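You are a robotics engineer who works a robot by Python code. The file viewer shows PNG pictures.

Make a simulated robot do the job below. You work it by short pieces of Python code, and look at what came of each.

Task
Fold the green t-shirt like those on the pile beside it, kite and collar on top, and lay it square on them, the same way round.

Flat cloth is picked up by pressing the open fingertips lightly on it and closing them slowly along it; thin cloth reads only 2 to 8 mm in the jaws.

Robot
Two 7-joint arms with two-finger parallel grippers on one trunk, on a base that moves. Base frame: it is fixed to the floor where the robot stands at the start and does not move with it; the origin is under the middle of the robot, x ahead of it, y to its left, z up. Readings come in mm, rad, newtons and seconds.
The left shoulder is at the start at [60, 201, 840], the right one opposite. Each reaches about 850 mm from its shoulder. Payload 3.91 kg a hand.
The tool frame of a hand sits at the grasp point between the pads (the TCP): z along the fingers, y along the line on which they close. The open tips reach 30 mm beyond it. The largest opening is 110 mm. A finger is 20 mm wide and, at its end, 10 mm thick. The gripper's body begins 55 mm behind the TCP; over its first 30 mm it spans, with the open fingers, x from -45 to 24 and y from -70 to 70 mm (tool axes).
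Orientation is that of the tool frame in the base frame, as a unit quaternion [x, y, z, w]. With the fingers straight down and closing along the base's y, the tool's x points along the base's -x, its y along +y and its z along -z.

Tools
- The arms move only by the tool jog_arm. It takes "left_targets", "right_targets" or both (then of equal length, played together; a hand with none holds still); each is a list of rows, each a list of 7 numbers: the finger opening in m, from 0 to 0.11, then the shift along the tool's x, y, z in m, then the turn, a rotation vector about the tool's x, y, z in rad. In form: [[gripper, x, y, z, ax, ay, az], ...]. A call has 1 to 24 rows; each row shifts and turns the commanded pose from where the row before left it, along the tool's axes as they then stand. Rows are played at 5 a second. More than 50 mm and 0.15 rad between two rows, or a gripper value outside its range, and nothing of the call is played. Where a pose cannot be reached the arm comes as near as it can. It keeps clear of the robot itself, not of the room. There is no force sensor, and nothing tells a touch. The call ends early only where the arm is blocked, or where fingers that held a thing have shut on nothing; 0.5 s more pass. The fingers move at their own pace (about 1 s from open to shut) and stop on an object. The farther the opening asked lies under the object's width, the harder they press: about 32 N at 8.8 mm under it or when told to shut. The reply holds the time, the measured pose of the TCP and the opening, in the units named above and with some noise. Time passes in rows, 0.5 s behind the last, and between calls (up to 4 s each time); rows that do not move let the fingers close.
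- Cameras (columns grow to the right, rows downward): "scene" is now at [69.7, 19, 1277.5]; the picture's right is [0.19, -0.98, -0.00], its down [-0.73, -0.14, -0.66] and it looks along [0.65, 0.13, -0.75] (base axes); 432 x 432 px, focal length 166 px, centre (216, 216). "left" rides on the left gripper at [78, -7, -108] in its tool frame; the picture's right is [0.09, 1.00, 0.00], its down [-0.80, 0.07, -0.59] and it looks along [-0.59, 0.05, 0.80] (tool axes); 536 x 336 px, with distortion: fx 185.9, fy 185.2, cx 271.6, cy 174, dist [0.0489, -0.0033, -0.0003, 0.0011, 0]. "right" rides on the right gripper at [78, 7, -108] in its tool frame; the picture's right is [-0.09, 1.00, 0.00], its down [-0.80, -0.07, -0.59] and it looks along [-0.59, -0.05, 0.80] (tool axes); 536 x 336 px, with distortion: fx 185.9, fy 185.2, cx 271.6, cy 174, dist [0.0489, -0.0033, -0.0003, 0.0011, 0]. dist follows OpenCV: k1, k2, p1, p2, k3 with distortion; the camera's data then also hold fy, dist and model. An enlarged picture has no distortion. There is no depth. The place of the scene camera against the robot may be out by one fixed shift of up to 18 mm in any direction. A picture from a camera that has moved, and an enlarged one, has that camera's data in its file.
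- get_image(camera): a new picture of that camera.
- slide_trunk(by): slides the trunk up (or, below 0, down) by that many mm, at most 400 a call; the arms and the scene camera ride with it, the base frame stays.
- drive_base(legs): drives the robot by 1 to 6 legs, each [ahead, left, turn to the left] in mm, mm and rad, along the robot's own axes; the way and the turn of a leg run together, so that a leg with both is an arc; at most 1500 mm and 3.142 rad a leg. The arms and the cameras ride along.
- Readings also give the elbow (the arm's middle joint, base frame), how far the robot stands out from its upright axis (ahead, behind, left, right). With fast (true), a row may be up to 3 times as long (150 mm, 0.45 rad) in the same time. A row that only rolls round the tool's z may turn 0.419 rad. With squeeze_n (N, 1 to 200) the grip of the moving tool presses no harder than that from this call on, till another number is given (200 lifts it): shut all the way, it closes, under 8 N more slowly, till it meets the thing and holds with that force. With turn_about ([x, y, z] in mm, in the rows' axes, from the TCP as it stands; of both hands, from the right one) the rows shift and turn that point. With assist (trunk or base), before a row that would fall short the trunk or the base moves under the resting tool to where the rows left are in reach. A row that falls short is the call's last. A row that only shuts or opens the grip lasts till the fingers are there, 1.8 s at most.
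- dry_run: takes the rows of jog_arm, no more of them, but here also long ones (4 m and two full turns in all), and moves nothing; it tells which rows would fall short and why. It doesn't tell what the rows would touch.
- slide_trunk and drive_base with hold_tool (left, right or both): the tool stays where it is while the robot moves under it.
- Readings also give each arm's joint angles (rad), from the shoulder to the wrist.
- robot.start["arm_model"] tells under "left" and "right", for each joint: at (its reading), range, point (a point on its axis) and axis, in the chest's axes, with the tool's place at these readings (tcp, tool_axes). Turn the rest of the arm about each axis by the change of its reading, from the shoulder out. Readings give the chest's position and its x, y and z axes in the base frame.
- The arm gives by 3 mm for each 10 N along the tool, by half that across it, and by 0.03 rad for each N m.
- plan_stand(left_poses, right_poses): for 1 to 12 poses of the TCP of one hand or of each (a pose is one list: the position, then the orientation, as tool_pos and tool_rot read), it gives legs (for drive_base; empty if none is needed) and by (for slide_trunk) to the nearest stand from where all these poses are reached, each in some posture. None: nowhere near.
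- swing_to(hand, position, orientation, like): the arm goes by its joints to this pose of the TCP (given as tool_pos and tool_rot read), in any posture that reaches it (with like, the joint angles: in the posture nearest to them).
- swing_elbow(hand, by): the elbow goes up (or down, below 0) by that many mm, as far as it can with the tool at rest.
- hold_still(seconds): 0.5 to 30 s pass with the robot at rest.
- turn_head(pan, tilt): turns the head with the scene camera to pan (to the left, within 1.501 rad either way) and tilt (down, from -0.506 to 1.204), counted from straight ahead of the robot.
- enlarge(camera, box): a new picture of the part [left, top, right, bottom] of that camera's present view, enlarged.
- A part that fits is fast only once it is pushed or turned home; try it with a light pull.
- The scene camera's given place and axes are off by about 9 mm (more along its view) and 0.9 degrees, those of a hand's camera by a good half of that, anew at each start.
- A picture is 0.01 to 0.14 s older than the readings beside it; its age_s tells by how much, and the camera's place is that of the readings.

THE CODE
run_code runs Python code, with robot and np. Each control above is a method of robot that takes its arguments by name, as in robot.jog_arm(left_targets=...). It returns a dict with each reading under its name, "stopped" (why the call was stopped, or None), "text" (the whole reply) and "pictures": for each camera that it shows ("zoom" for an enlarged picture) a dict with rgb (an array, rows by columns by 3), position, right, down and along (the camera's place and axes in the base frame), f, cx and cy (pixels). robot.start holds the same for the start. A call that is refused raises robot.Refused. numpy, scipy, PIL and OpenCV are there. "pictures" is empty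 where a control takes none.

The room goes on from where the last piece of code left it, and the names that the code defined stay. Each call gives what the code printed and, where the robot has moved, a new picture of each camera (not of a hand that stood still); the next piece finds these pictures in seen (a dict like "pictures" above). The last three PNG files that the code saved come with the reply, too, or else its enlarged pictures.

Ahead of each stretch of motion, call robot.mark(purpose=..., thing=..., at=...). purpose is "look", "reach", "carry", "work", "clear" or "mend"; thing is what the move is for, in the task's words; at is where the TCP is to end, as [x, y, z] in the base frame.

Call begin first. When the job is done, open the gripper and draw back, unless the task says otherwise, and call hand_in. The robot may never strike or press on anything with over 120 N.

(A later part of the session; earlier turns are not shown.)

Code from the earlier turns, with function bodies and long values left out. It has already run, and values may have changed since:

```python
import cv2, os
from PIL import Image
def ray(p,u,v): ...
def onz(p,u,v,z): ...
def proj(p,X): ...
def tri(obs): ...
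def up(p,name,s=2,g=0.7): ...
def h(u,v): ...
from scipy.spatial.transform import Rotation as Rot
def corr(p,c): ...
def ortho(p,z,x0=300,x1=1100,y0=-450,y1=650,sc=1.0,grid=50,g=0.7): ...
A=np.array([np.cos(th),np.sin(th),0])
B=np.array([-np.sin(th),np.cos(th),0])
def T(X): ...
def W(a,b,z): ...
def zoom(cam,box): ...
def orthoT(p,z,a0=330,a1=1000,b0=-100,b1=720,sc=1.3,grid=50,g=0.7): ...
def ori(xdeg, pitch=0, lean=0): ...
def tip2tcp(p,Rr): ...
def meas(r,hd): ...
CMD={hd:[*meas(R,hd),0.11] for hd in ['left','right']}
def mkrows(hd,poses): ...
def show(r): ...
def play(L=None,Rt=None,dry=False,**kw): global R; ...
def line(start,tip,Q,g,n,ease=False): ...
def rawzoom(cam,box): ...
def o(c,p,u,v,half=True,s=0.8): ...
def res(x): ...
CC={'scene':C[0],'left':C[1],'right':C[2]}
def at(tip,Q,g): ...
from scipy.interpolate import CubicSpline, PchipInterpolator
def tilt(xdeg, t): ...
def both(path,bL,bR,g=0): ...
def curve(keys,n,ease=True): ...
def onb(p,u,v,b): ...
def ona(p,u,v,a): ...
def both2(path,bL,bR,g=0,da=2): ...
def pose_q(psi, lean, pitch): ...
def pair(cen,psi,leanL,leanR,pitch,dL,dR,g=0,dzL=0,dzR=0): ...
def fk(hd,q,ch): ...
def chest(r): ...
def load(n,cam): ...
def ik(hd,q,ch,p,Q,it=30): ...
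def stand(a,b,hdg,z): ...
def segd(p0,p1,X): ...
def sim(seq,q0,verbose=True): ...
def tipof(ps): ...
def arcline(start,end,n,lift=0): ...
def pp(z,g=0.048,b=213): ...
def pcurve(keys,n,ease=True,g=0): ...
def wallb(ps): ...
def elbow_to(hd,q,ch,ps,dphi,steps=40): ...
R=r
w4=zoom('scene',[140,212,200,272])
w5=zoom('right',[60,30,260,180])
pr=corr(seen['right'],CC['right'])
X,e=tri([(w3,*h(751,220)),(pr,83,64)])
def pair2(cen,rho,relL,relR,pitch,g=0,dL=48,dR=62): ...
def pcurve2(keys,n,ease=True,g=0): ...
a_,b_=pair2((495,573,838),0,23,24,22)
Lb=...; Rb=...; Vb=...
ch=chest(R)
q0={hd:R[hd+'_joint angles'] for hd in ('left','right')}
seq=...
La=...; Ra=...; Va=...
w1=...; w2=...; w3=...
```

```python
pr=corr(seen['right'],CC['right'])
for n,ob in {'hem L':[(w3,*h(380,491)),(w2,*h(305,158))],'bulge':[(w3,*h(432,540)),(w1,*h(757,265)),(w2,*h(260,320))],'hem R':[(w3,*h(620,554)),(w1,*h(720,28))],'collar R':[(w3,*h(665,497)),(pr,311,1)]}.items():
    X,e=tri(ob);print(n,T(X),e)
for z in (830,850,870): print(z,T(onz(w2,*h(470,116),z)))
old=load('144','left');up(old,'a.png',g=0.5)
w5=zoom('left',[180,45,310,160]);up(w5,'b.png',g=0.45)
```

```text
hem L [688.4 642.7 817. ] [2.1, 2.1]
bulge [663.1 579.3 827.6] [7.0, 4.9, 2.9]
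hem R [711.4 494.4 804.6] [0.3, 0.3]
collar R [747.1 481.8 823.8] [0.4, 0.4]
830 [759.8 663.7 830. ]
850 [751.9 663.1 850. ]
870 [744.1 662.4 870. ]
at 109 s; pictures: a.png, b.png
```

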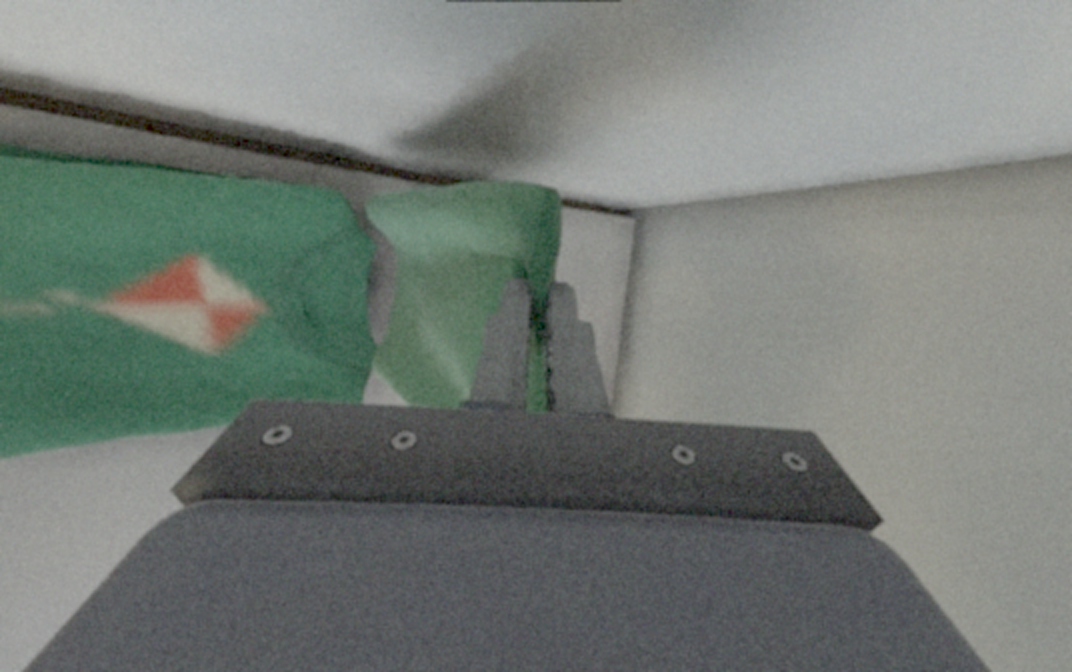

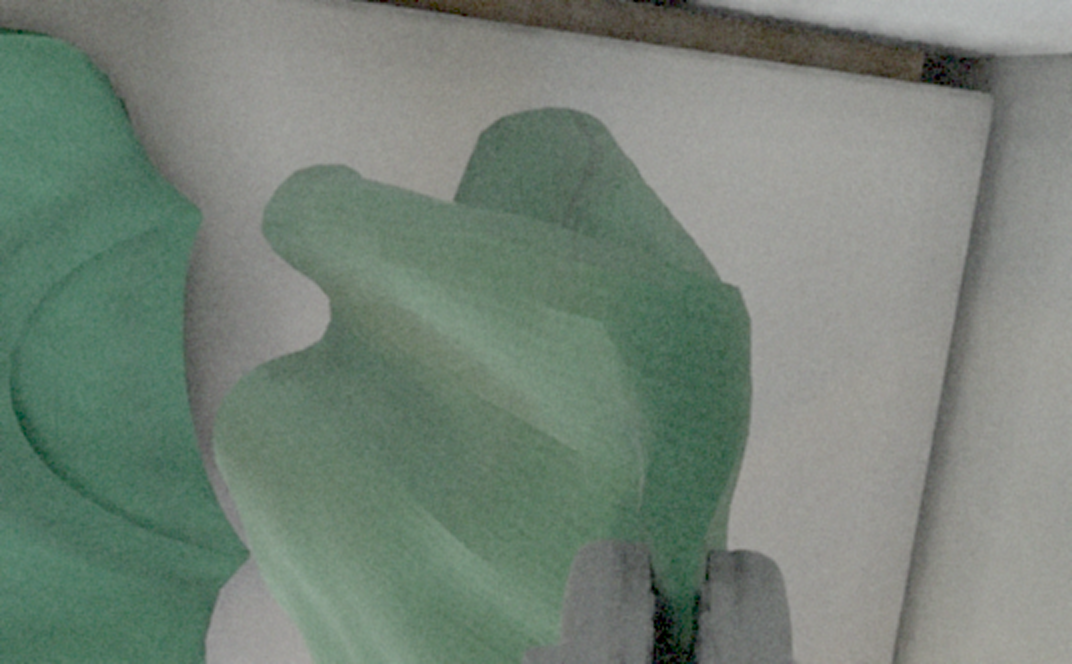

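```python
acc=[zoom('left',[205,50,295,110]) for _ in range(4)]
q=dict(acc[0]);q['rgb']=np.mean([a['rgb'] for a in acc],0)
im=q['rgb'].astype(float);im=np.clip((im-im.min())/(np.percentile(im,70)-im.min()),0,1)*255
Image.fromarray(cv2.resize(im.astype(np.uint8),None,fx=2,fy=2,interpolation=cv2.INTER_CUBIC)).save('a.png')
up(zoom('right',[250,0,380,90]),'b.png',g=0.5)
up(zoom('scene',[155,185,205,235]),'c.png',g=0.6)
```

```text
at 109 s; pictures: a.png, b.png, c.png
```

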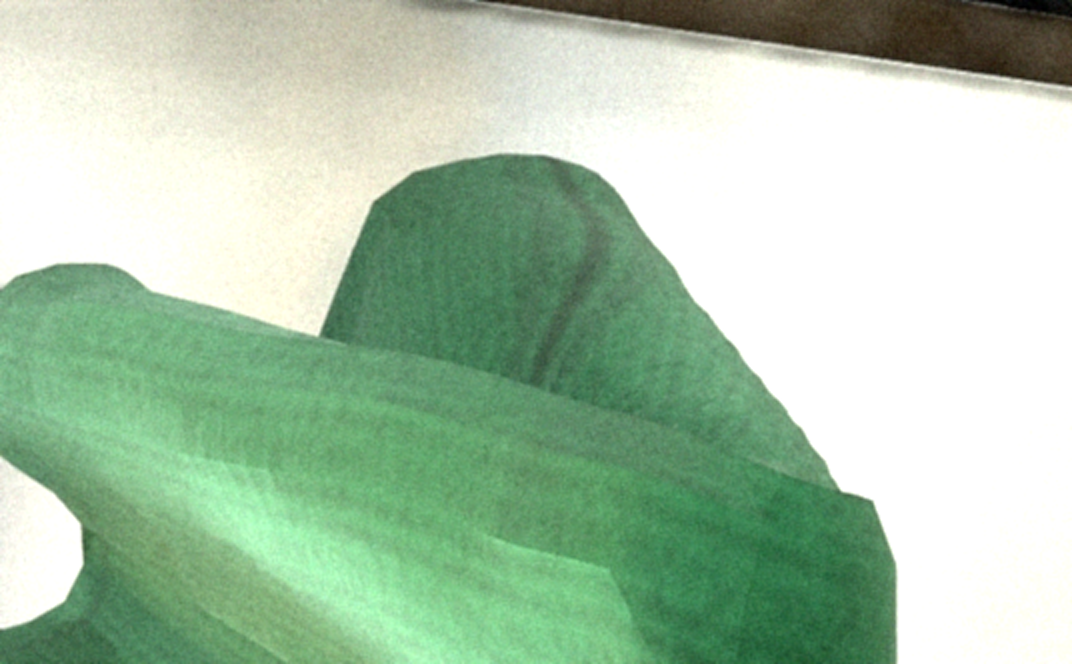

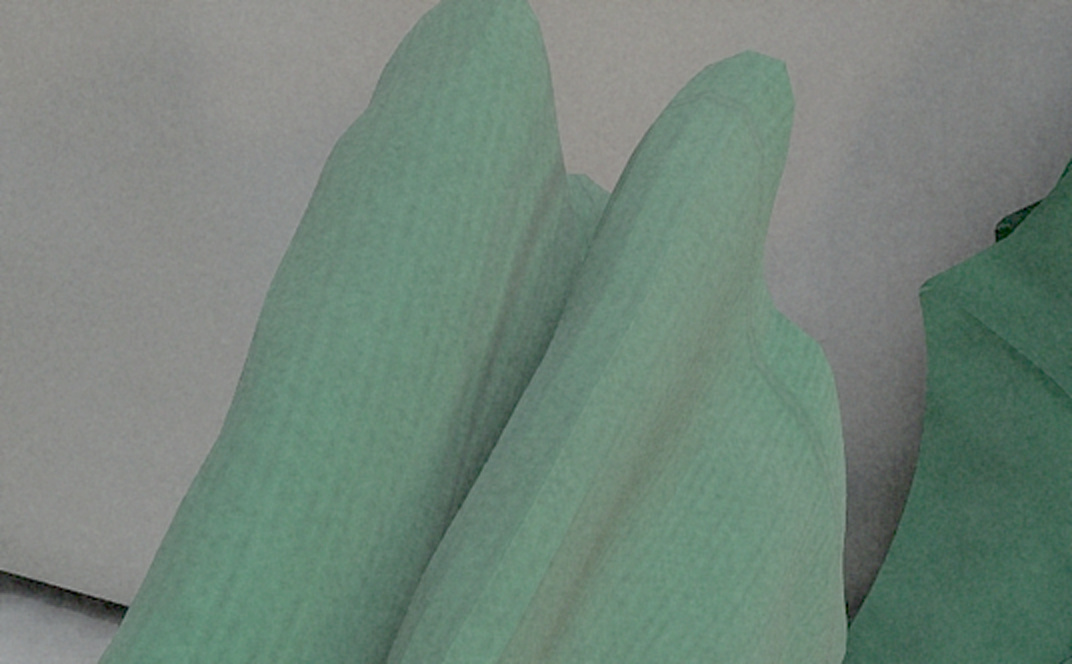

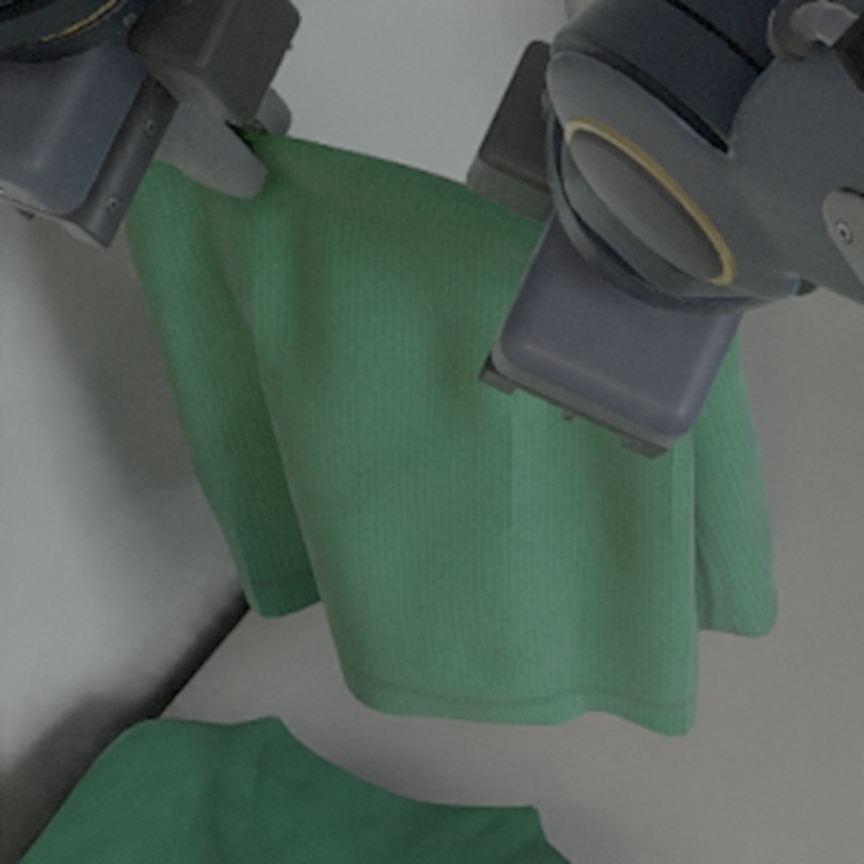

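```python
Lb,Rb,Vb=pcurve2([(708,551,1018,7.5,1,24,27),(700,551,990,7.5,1,24,27),(670,551,981,7.5,1,24,27),(630,551,968,7.5,1,24,27),(595,552,945,7.5,1,24,26),(562,553,915,7,1,24,25),(527,556,875,6,3,23,24),(497,561,840,4.5,7,22,23)],21)
print([round(wallb(l)) for l in Lb])
ch=chest(R);q0={hd:R[hd+'_joint angles'] for hd in ('left','right')}
sim([(str(v[:3].round()) if i%3==2 else '',ch,(l,r_)) for i,(v,l,r_) in enumerate(zip(Vb,Lb,Rb))],q0)
if play(Lb,Rb,dry=True):
    robot.mark(purpose='carry',thing='green t-shirt onto the pile',at=list(map(float,pair2((468,573,814),1,16,21,22)[0][0])))
    r=play(Lb,Rb)
    w1=zoom('right',[60,0,360,215]);w2=zoom('left',[170,20,450,215]);w3=zoom('scene',[135,210,205,280])
    up(w1,'a.png',g=0.5);up(w2,'b.png',g=0.5);up(w3,'c.png')
```

```text
[677, 677, 677, 677, 677, 677, 677, 677, 677, 677, 678, 679, 680, 681, 681, 680, 680, 680, 679, 679, 678]
[702. 551. 992.]: l e=0 el=[ 314.  509. 1334.] j4=1.41 j6=0.66 j7=-1.67 bot=224 shelf=401 | r e=0 el=[ 504.   97. 1276.] j4=0.99 j6=0.53 j7=-0.30 bot=446 shelf=406 | 
[665. 551. 980.]: l e=0 el=[ 291.  508. 1346.] j4=1.56 j6=0.57 j7=-1.67 bot=228 shelf=368 | r e=0 el=[ 482.  106. 1292.] j4=1.12 j6=0.45 j7=-0.15 bot=415 shelf=367 | 
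[618. 551. 961.]: l e=0 el=[ 264.  505. 1358.] j4=1.72 j6=0.46 j7=-1.70 bot=218 shelf=318 | r e=0 el=[ 447.  122. 1307.] j4=1.25 j6=0.36 j7=0.04 bot=377 shelf=317 | 
[574. 553. 927.]: l e=0 el=[ 253.  509. 1358.] j4=1.84 j6=0.35 j7=-1.72 bot=190 shelf=267 | r e=0 el=[ 414.  145. 1304.] j4=1.33 j6=0.26 j7=0.20 bot=347 shelf=266 | 
[539. 555. 890.]: l e=0 el=[ 256.  515. 1352.] j4=1.92 j6=0.22 j7=-1.70 bot=163 shelf=222 | r e=0 el=[ 382.  169. 1289.] j4=1.35 j6=0.22 j7=0.32 bot=318 shelf=221 | 
[513. 558. 859.]: l e=0 el=[ 278.  511. 1348.] j4=1.98 j6=0.06 j7=-1.60 bot=151 shelf=188 | r e=0 el=[ 362.  185. 1272.] j4=1.33 j6=0.23 j7=0.38 bot=294 shelf=186 | 
[497. 561. 840.]: l e=0 el=[ 308.  500. 1346.] j4=2.01 j6=-0.08 j7=-1.57 bot=151 shelf=167 | r e=0 el=[ 353.  194. 1260.] j4=1.30 j6=0.26 j7=0.41 bot=279 shelf=165 | 
dry: every row is in reach
stopped: None t 113.7
left tip [495.  609.6 844.9] err [-0.6  0.8  1.5] rot err [ 0.1 -1.4  0.7] open 6.3 elbow [ 302.7  499.2 1347. ] [0.49, 0.56, -0.227, 2.011, -0.878, -0.063, -1.604]
right tip [499.1 500.3 834.8] err [ 0.1  1.1 -0.7] rot err [3.8 0.1 5.4] open 6.7 elbow [ 351.8  191.8 1259. ] [-1.161, 1.422, -0.215, 1.299, -0.822, 0.264, 0.433]
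at 114 s; pictures: scene, right, left, a.png, b.png, c.png
```

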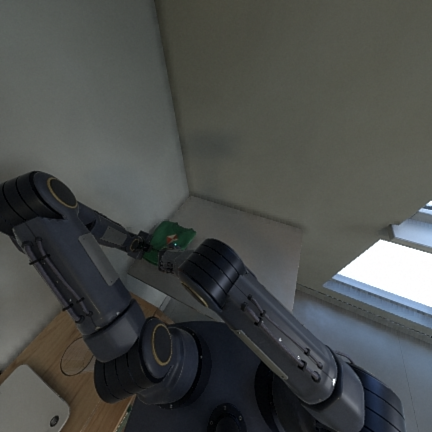

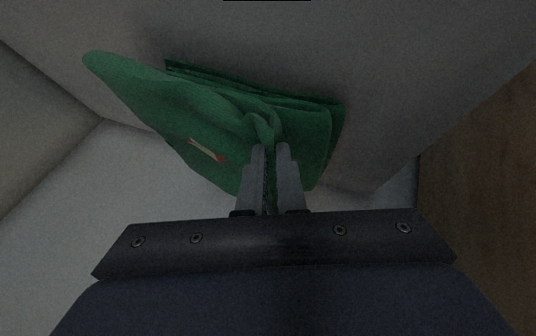

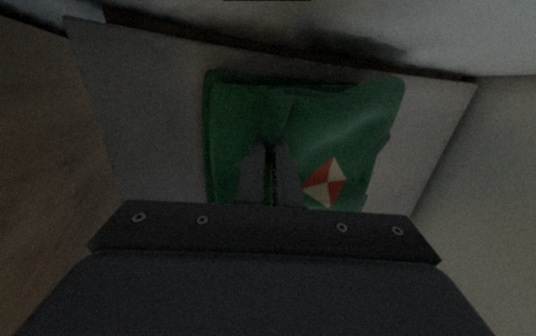

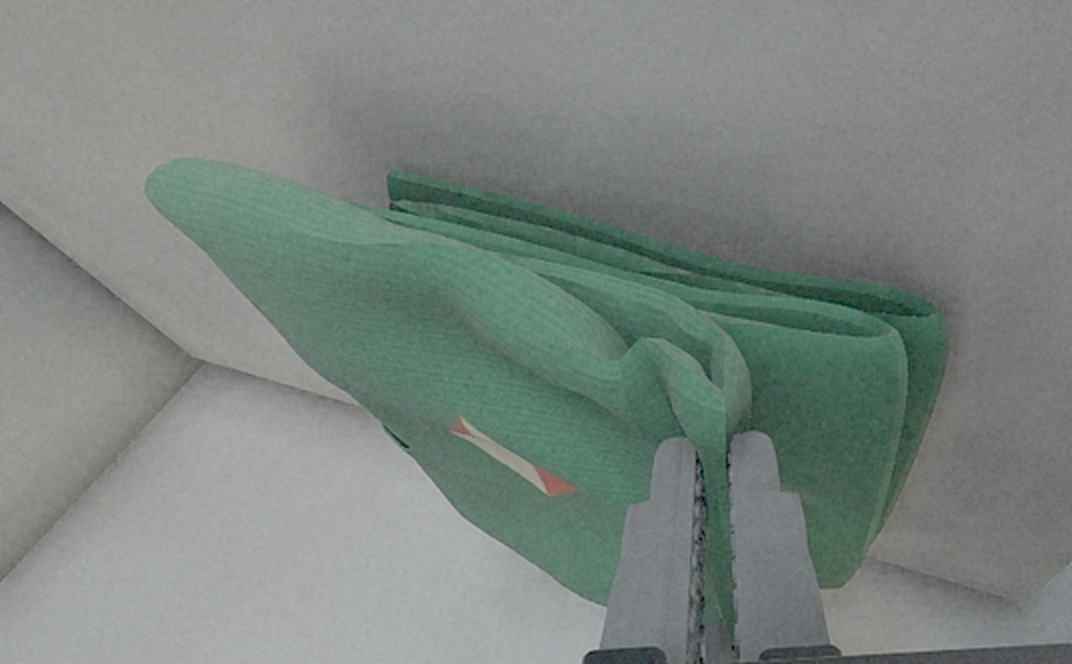

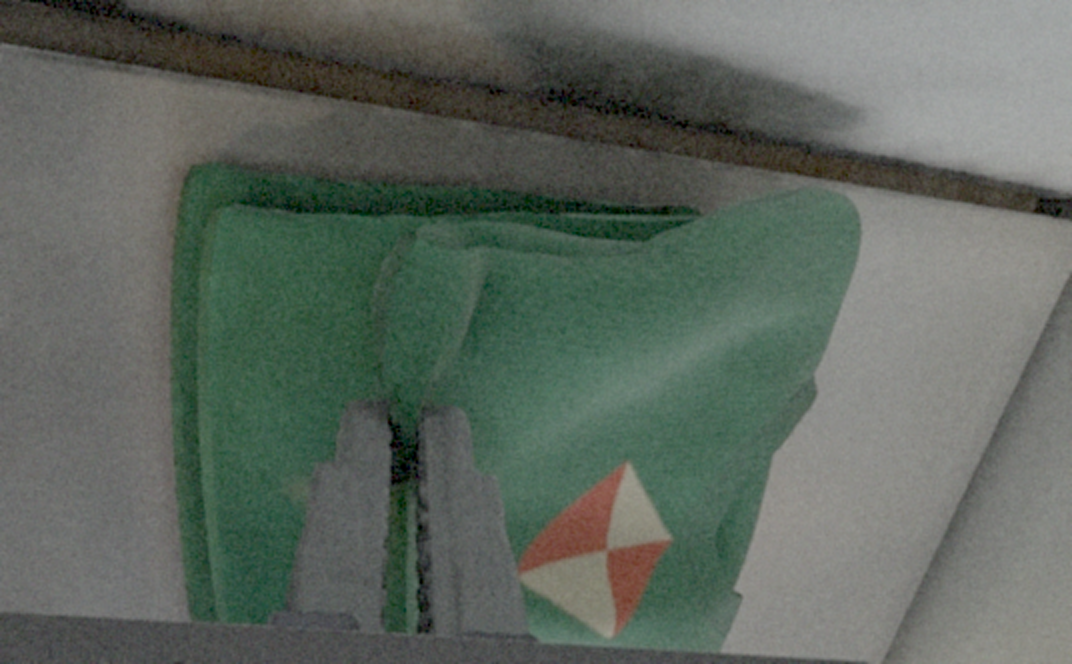

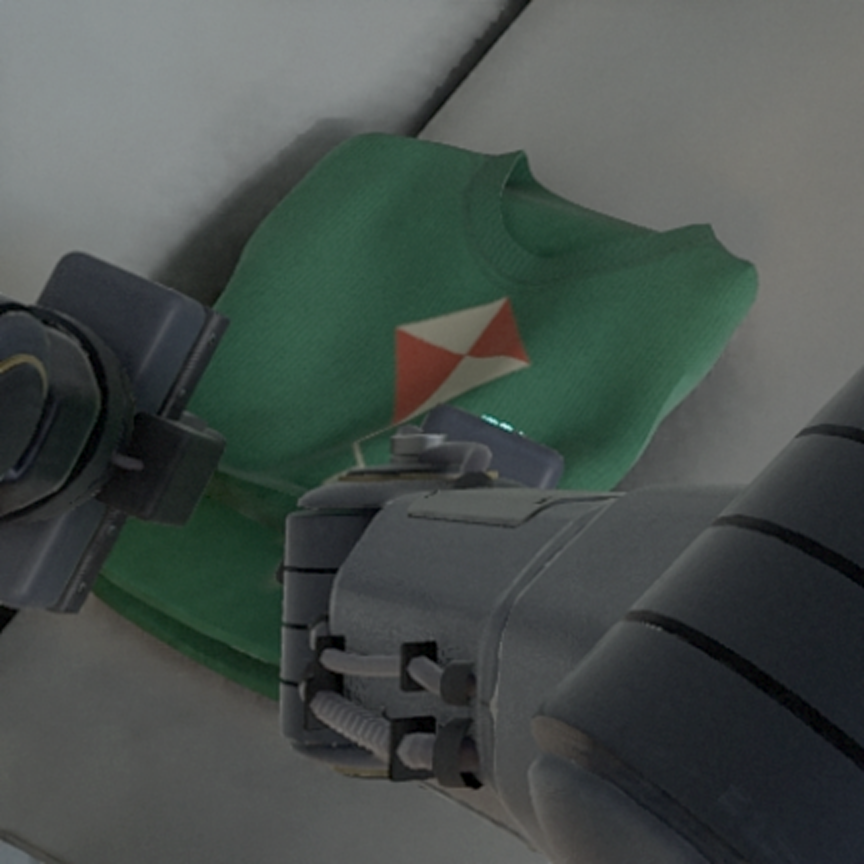

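```python
for n,ob in {'kite':[(w3,*h(465,355)),(w2,*h(607,550))],'neckL':[(w3,*h(524,151)),(w2,*h(816,385))],'neckR':[(w3,*h(709,224)),(w2,*h(741,596))],
  'cornerL':[(w3,*h(362,134)),(w2,*h(835,193))],'cornerR':[(w3,*h(757,272)),(w1,*h(148,178))],'kiteL':[(w3,*h(397,327)),(w2,*h(628,462))],'kiteR':[(w3,*h(531,364)),(w2,*h(611,638))],'kiteT':[(w3,*h(507,297)),(w2,*h(672,539))]}.items():
    X,e=tri(ob);print(n,T(X),e)
Image.fromarray(np.hstack([orthoT(p,818,420,740,440,720,sc=1.8,grid=20,g=0.5) for p in (w3,w2)])).save('b.png')
```

```text
kite [588.6 552.8 825. ] [0.5, 0.5]
neckL [705.6 606.1 803.8] [0.5, 0.5]
neckR [701.4 502.4 806.9] [0.1, 0.1]
cornerL [680.  679.  805.1] [2.1, 2.1]
cornerR [682.  463.4 815.2] [1.8, 1.8]
kiteL [588.1 587.2 825.6] [0.3, 0.3]
kiteR [591.7 519.6 834.4] [0.5, 0.5]
kiteT [620.6 553.2 825. ] [0.2, 0.2]
at 114 s; pictures: b.png
```

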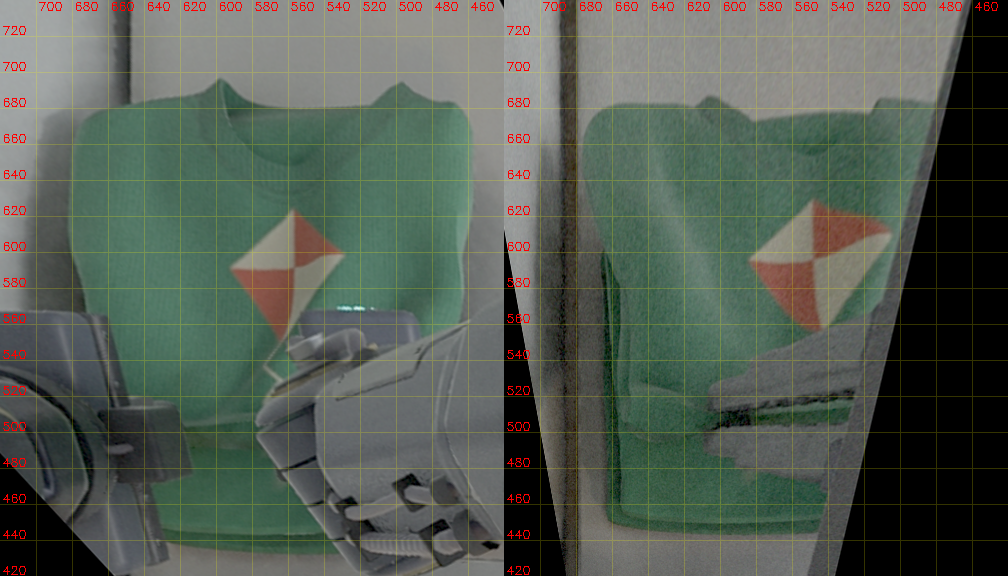

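```python
Lf,Rf,Vf=pcurve2([(497,561,840,4.5,7,22,23),(482,567,829,3,11,21,26),(467,573,817,1.5,15,20,29)],7)
print([round(wallb(l)) for l in Lf])
ch=chest(R);q0={hd:R[hd+'_joint angles'] for hd in ('left','right')}
sim([(str(v[:3].round()) if i%3==0 else '',ch,(l,r_)) for i,(v,l,r_) in enumerate(zip(Vf,Lf,Rf))],q0)
if play(Lf,Rf,dry=True):
    robot.mark(purpose='carry',thing='green t-shirt onto the pile',at=list(map(float,Lf[-1][0])))
    r=play(Lf,Rf)
    w1=zoom('right',[60,0,360,215]);w2=zoom('left',[170,20,450,215]);w3=zoom('scene',[135,210,205,280])
    up(w1,'a.png',g=0.5);up(w2,'b.png',g=0.5);up(w3,'c.png')
```

```text
[678, 678, 677, 677, 676, 676, 676]
[494. 562. 838.]: l e=0 el=[ 312.  498. 1344.] j4=2.02 j6=-0.11 j7=-1.61 bot=149 shelf=162 | r e=0 el=[ 350.  196. 1258.] j4=1.29 j6=0.28 j7=0.43 bot=273 shelf=160 | 
[479. 568. 827.]: l e=0 el=[ 335.  494. 1335.] j4=2.07 j6=-0.33 j7=-1.68 bot=141 shelf=135 | r e=0 el=[ 325.  206. 1243.] j4=1.24 j6=0.36 j7=0.47 bot=243 shelf=133 | 
[467. 573. 817.]: l e=0 el=[ 347.  499. 1322.] j4=2.10 j6=-0.47 j7=-1.74 bot=128 shelf=114 | r e=0 el=[ 309.  214. 1230.] j4=1.18 j6=0.43 j7=0.49 bot=220 shelf=111 | 
dry: every row is in reach
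stopped: None t 115.6
left tip [466.3 621.9 819.5] err [-0.2  0.9  1.3] rot err [-3.4  0.1  4.9] open 6.7 elbow [ 344.2  497.4 1324. ] [0.393, 0.688, -0.513, 2.101, -0.7, -0.475, -1.754]
right tip [468.  511.9 815.1] err [ 0.1  0.9 -0.5] rot err [5.  2.1 4.8] open 7.0 elbow [ 307.9  211.6 1230. ] [-1.288, 1.536, -0.241, 1.175, -0.794, 0.442, 0.496]
at 116 s; pictures: scene, right, left, a.png, b.png, c.png
```

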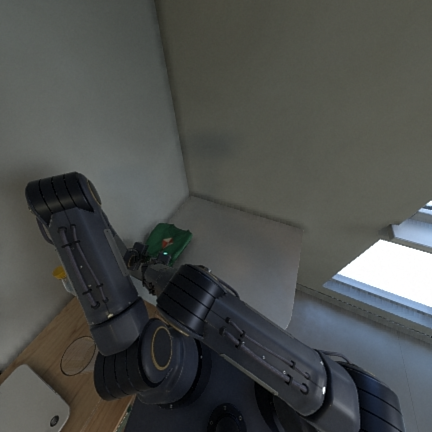

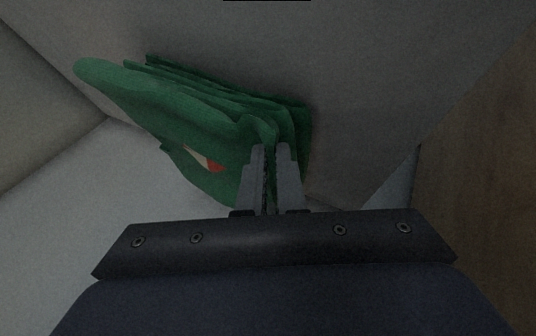

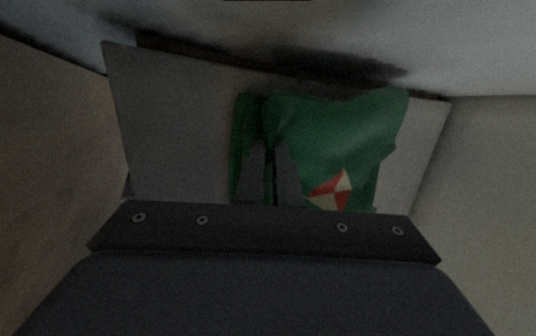

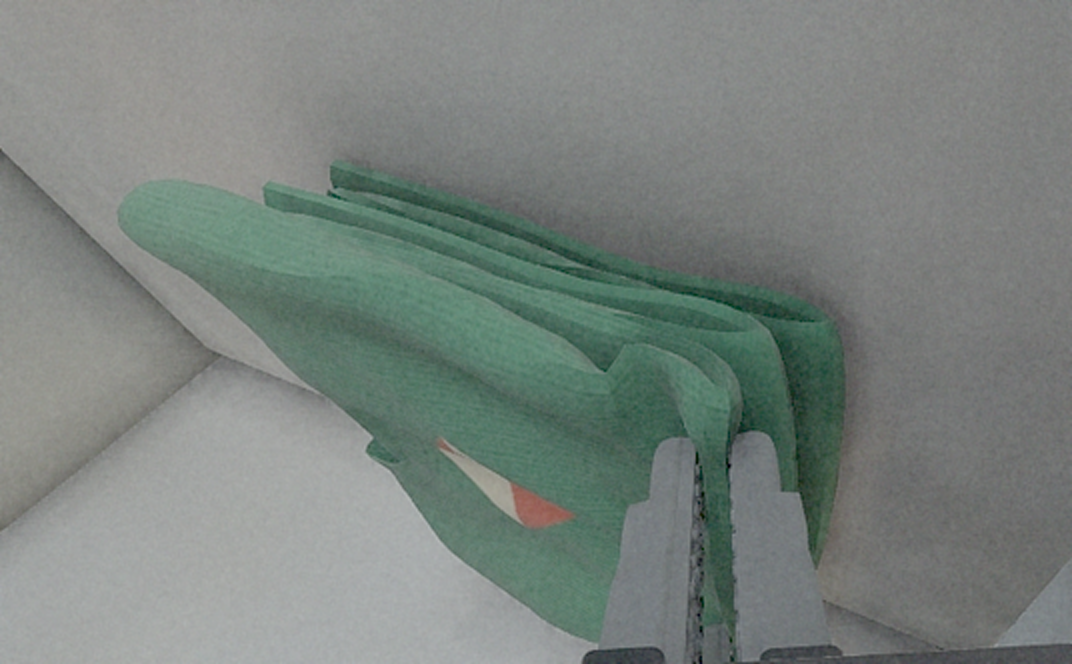

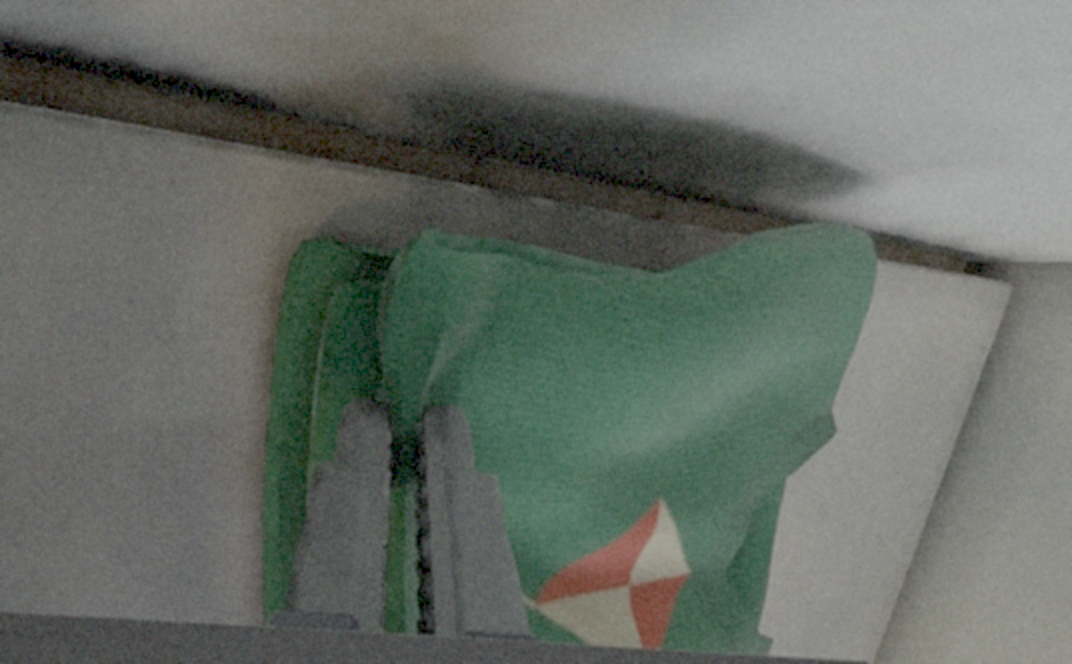

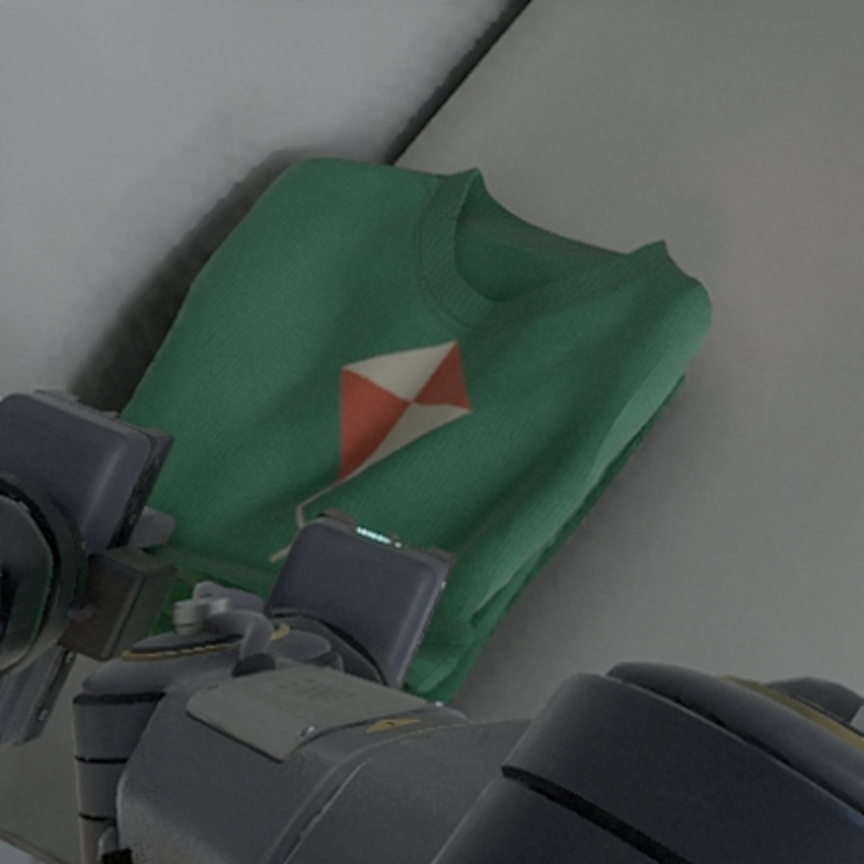

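```python
for n,ob in {'kite':[(w3,*h(410,401)),(w2,*h(630,585))],'neckL':[(w3,*h(476,168)),(w2,*h(836,428))],'neckR':[(w3,*h(664,240)),(w2,*h(773,640))],
  'cornerL':[(w3,*h(305,160)),(w2,*h(850,226))],'cornerR':[(w3,*h(710,300)),(w1,*h(120,205))],'kiteL':[(w3,*h(342,368)),(w2,*h(660,499))],'kiteT':[(w3,*h(456,341)),(w2,*h(691,573))],'kiteB':[(w3,*h(340,482)),(w2,*h(535,606))]}.items():
    X,e=tri(ob);print(n,T(X),e)
print('pile near edge',[T(onz(w2,*h(*uv),790)) for uv in [(330,290),(312,400)]],[T(onz(w1,*h(*uv),790)) for uv in [(765,330),(795,450)]])
print('apex',[T(onz(w2,*h(*uv),825)) for uv in [(428,232),(385,290),(400,450)]],[T(onz(w1,*h(*uv),820)) for uv in [(740,400),(725,400)]])
Image.fromarray(np.hstack([orthoT(p,818,420,740,440,720,sc=1.8,grid=20,g=0.5) for p in (w3,w2)])).save('b.png')
```

```text
kite [561.5 562.9 820.9] [0.1, 0.1]
neckL [680.2 612.5 815.8] [0.2, 0.2]
neckR [679.1 511.1 817.1] [0.0, 0.0]
cornerL [652.3 688.3 813.7] [1.3, 1.3]
cornerR [653.  469.3 828.4] [1.2, 1.2]
kiteL [561.2 596.1 825.5] [0.0, 0.0]
kiteT [594.1 562.3 821.6] [0.1, 0.1]
kiteB [516.9 564.7 822.6] [0.5, 0.5]
pile near edge [array([458.4, 652. , 790. ]), array([454.1, 623.7, 790. ])] [array([465.5, 485.6, 790. ]), array([456.3, 527.7, 790. ])]
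apex [array([465. , 665.8, 825. ]), array([455.4, 653.5, 825. ]), array([462. , 618.2, 825. ])] [array([457.3, 477.9, 820. ]), array([461. , 479.3, 820. ])]
at 116 s; pictures: b.png
```

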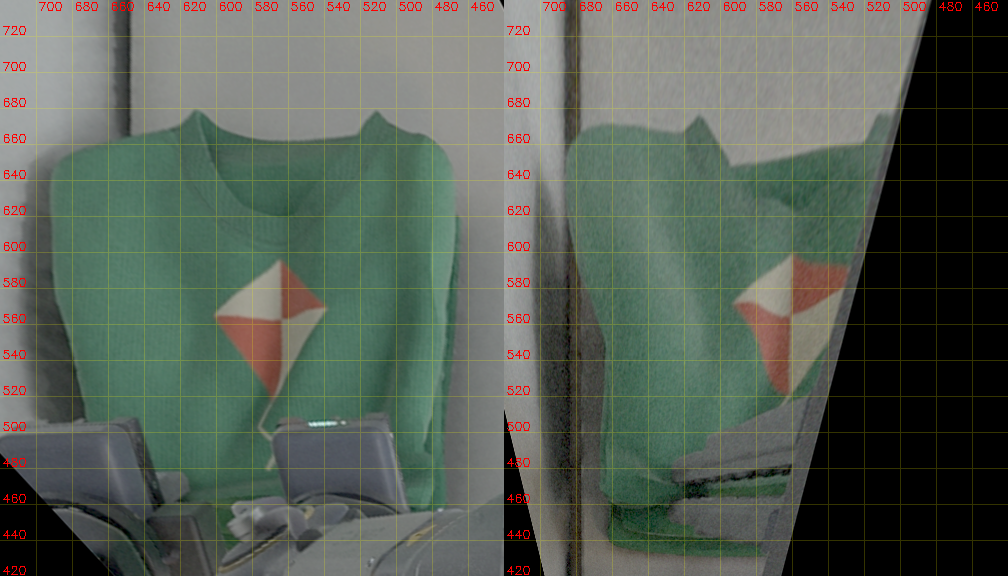

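```python
keys=[((467,573,817),29,0.016),((466,573,817),29,0.024),((464,573,818),29,0.026),((455,571,826),29,0.028),((446,565,844),28,0.032),((444,556,872),25,0.036)]
PP=[pair2(c,1.5,15,20,p,g) for c,p,g in keys];L=[p[0] for p in PP];Rr=[p[1] for p in PP]
endL=at((520,400,960),Rot.from_rotvec(A*np.radians(5))*tilt(90,8),0.06);endR=at((560,150,940),Rot.from_rotvec(A*np.radians(12))*tilt(-90,8),0.06)
L+=arcline(L[-1],endL,11,15);Rr+=arcline(Rr[-1],endR,11,15)
print([round(wallb(l)) for l in L])
ch=chest(R);q0={hd:R[hd+'_joint angles'] for hd in ('left','right')}
sim([(str(i) if i%2==0 else '',ch,(l,r_)) for i,(l,r_) in enumerate(zip(L,Rr))],q0)
if play(L,Rr,dry=True):
    robot.mark(purpose='clear',thing='green t-shirt on the pile',at=list(map(float,L[-1][0])))
    r=play(L,Rr)
    w3=zoom('scene',[135,213,201,279]);up(w3,'c.png')
    Image.fromarray(orthoT(w3,818,420,720,440,720,sc=2.5,grid=20,g=0.55)).save('b.png')
```

```text
[676, 676, 676, 674, 668, 659, 649, 637, 621, 603, 584, 564, 544, 526, 511, 498, 488]
0: l e=0 el=[ 346.  500. 1322.] j4=2.10 j6=-0.47 j7=-1.75 bot=128 shelf=113 | r e=0 el=[ 309.  214. 1230.] j4=1.18 j6=0.43 j7=0.49 bot=220 shelf=111 | 
2: l e=0 el=[ 344.  500. 1323.] j4=2.10 j6=-0.47 j7=-1.75 bot=126 shelf=112 | r e=0 el=[ 306.  213. 1231.] j4=1.18 j6=0.44 j7=0.49 bot=219 shelf=109 | 
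4: l e=0 el=[ 318.  488. 1350.] j4=2.18 j6=-0.42 j7=-1.76 bot=117 shelf=111 | r e=0 el=[ 299.  202. 1257.] j4=1.26 j6=0.45 j7=0.49 bot=219 shelf=108 | 
6: l e=0 el=[ 290.  455. 1385.] j4=2.22 j6=-0.20 j7=-1.75 bot=138 shelf=135 | r e=0 el=[ 324.  174. 1300.] j4=1.40 j6=0.45 j7=0.42 bot=250 shelf=135 | 
8: l e=0 el=[ 278.  429. 1403.] j4=2.24 j6=-0.03 j7=-1.75 bot=172 shelf=157 | r e=0 el=[ 347.  139. 1339.] j4=1.60 j6=0.40 j7=0.38 bot=308 shelf=164 | 
10: l e=0 el=[ 268.  401. 1417.] j4=2.24 j6=0.17 j7=-1.68 bot=219 shelf=183 | r e=0 el=[ 382.   84. 1374.] j4=1.82 j6=0.36 j7=0.28 bot=385 shelf=206 | 
12: l e=0 el=[ 262.  386. 1423.] j4=2.21 j6=0.37 j7=-1.59 bot=267 shelf=208 | r e=0 el=[ 420.   15. 1396.] j4=1.99 j6=0.38 j7=0.10 bot=467 shelf=266 | 
14: l e=0 el=[ 268.  376. 1425.] j4=2.15 j6=0.52 j7=-1.54 bot=305 shelf=229 | r e=0 el=[ 443.  -50. 1403.] j4=2.08 j6=0.44 j7=-0.10 bot=538 shelf=325 | 
16: l e=0 el=[ 279.  369. 1424.] j4=2.11 j6=0.59 j7=-1.52 bot=308 shelf=240 | r e=0 el=[ 451.  -89. 1403.] j4=2.12 j6=0.47 j7=-0.27 bot=584 shelf=366 | 
dry: every row is in reach
stopped: None t 120.3
left tip [519.3 401.  961.2] err [-0.8  1.   1.2] rot err [-3.2 -0.6 -3.3] open 59.6 elbow [ 272.6  374.5 1423. ] [-0.445, 0.333, -0.471, 2.121, -0.449, 0.602, -1.48]
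right tip [558.8 151.2 939.1] err [-1.3  1.2 -1. ] rot err [ 2.8 -0.2  3.8] open 60.3 elbow [ 448.4  -87.1 1404. ] [-0.464, 0.559, 0.051, 2.121, -0.648, 0.464, -0.257]
at 120 s; pictures: scene, right, left, c.png, b.png
```

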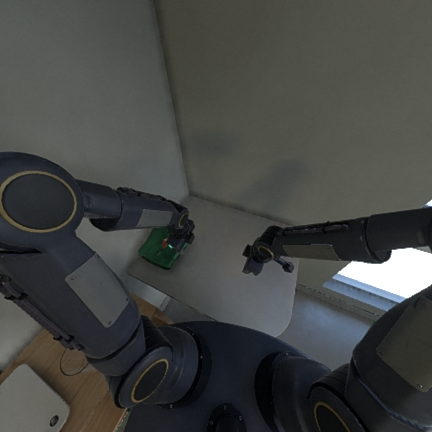

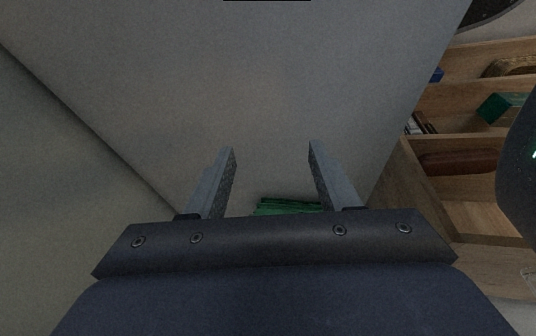

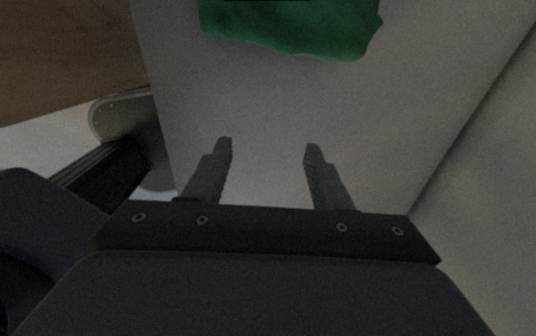

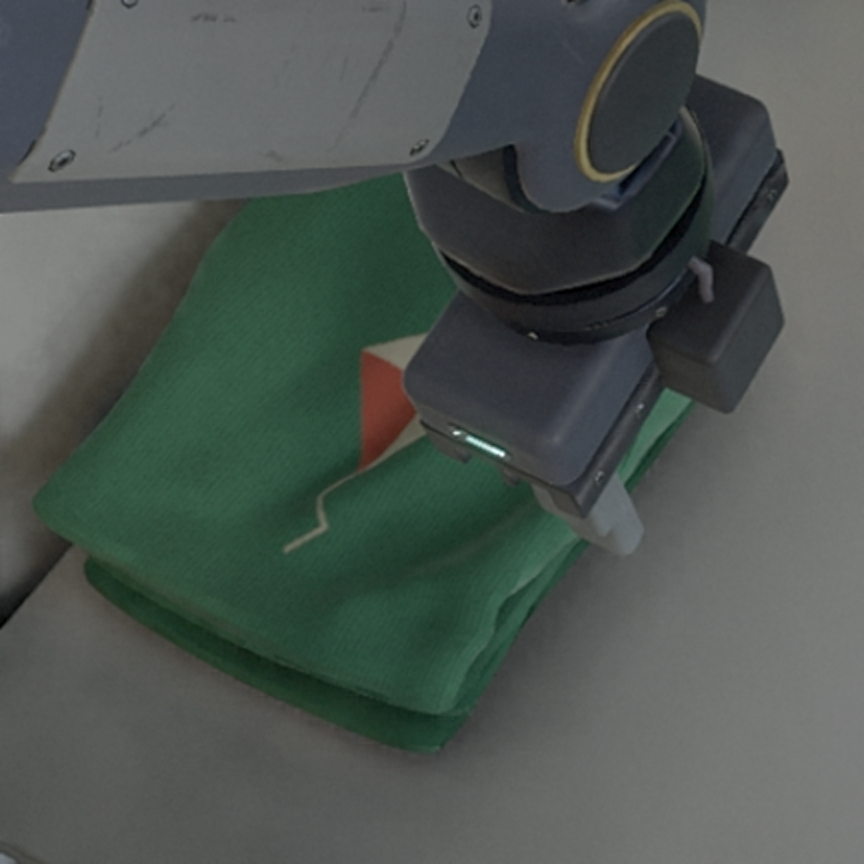

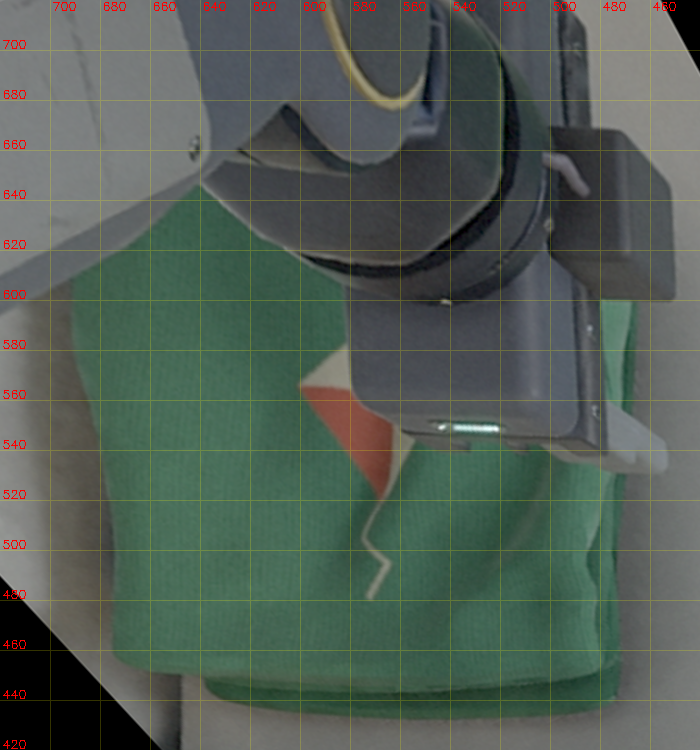

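```python
L=line(CMD['left'],(560,250,1060),ori(90),0.08,7,True);Rr=line(CMD['right'],(560,0,1010),ori(-90),0.08,7,True)
if play(L,Rr,dry=True):
    robot.mark(purpose='clear',thing='green t-shirt on the pile',at=list(map(float,L[-1][0])))
    r=play(L,Rr)
    w3=zoom('scene',[135,213,201,279]);up(w3,'c.png')
    o=orthoT(w3,818,420,720,440,720,sc=2.5,grid=20,g=0.55)
    pile=np.array([(458,661),(450,620),(450,520),(461,485),(650,486),(660,510),(673,531),(660,575),(671,629),(658,648),(648,672),(560,668)])
    cv2.polylines(o,[np.stack([(720-pile[:,1])*2.5,(720-pile[:,0])*2.5],1).astype(np.int32)],True,(255,0,255),1)
    Image.fromarray(o).save('b.png')
    up(zoom('scene',[0,240,160,432]),'a.png')
```

```text
dry: every row is in reach
stopped: None t 122.6
left tip [ 558.7  249.8 1060.8] err [-1.3 -0.4  0.8] rot err [-1.5  8.8  2.1] open 78.1 elbow [ 286.   331.6 1429. ] [-0.731, 0.421, -0.311, 1.766, -0.22, 1.131, -1.269]
right tip [ 558.2    0.9 1009.1] err [-1.7  0.8 -0.9] rot err [-0.4 -2.8  7.7] open 78.1 elbow [ 378.6 -185.4 1422. ] [-0.173, 0.209, 0.113, 2.119, -0.44, 0.963, -0.757]
at 123 s; pictures: scene, right, left, c.png, b.png, a.png
```

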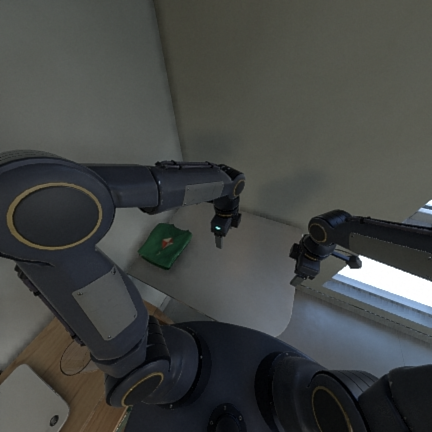

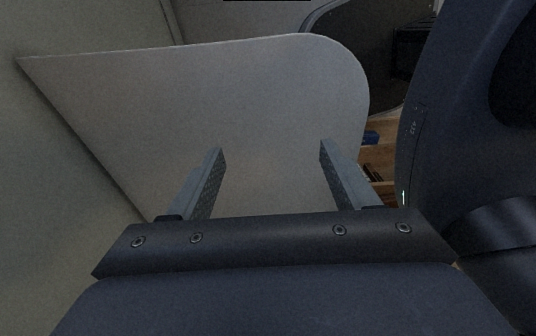

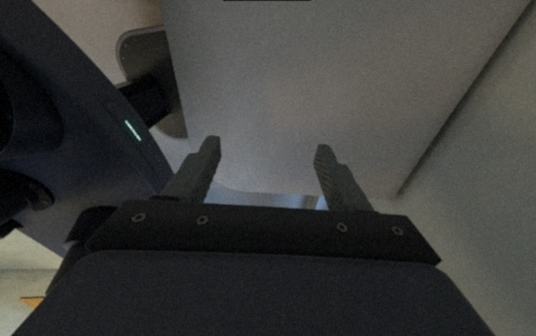

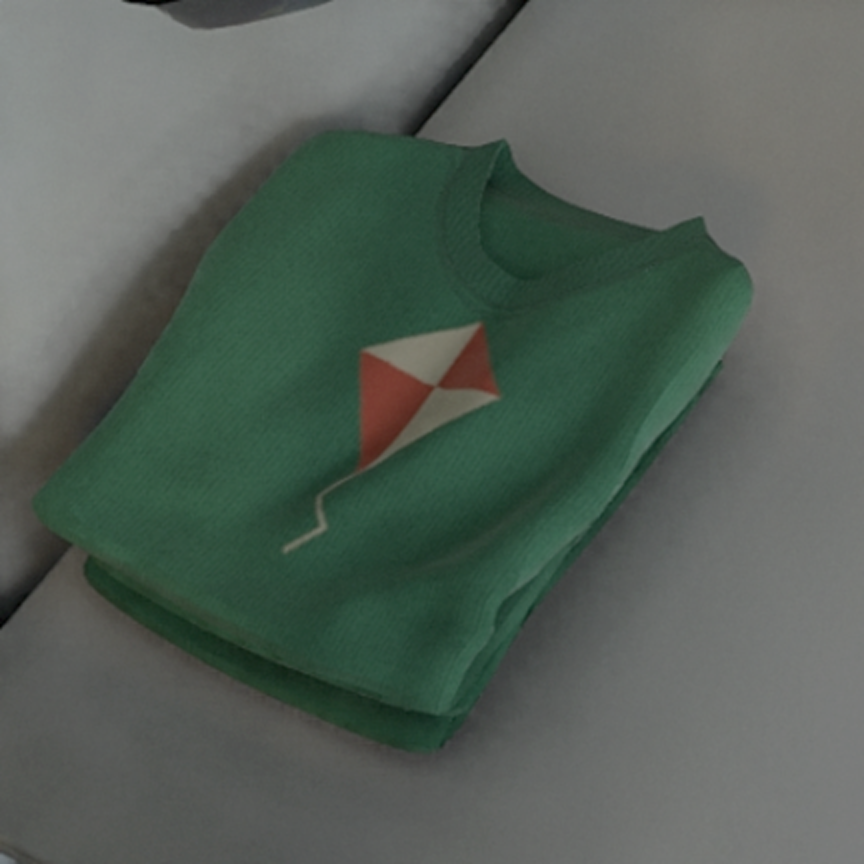

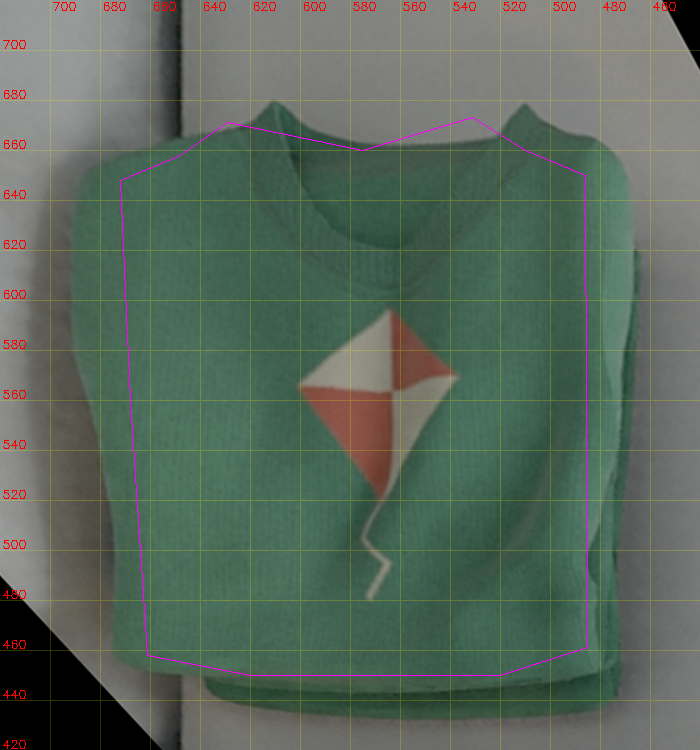

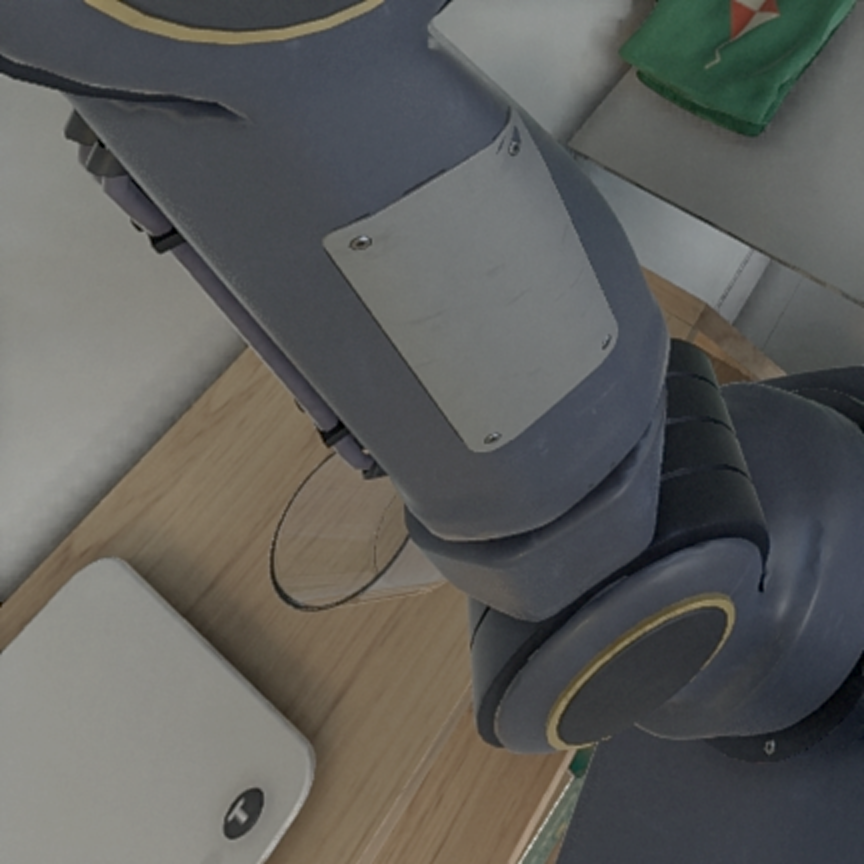

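Request:
hand_in()

```text
Handed in.
```

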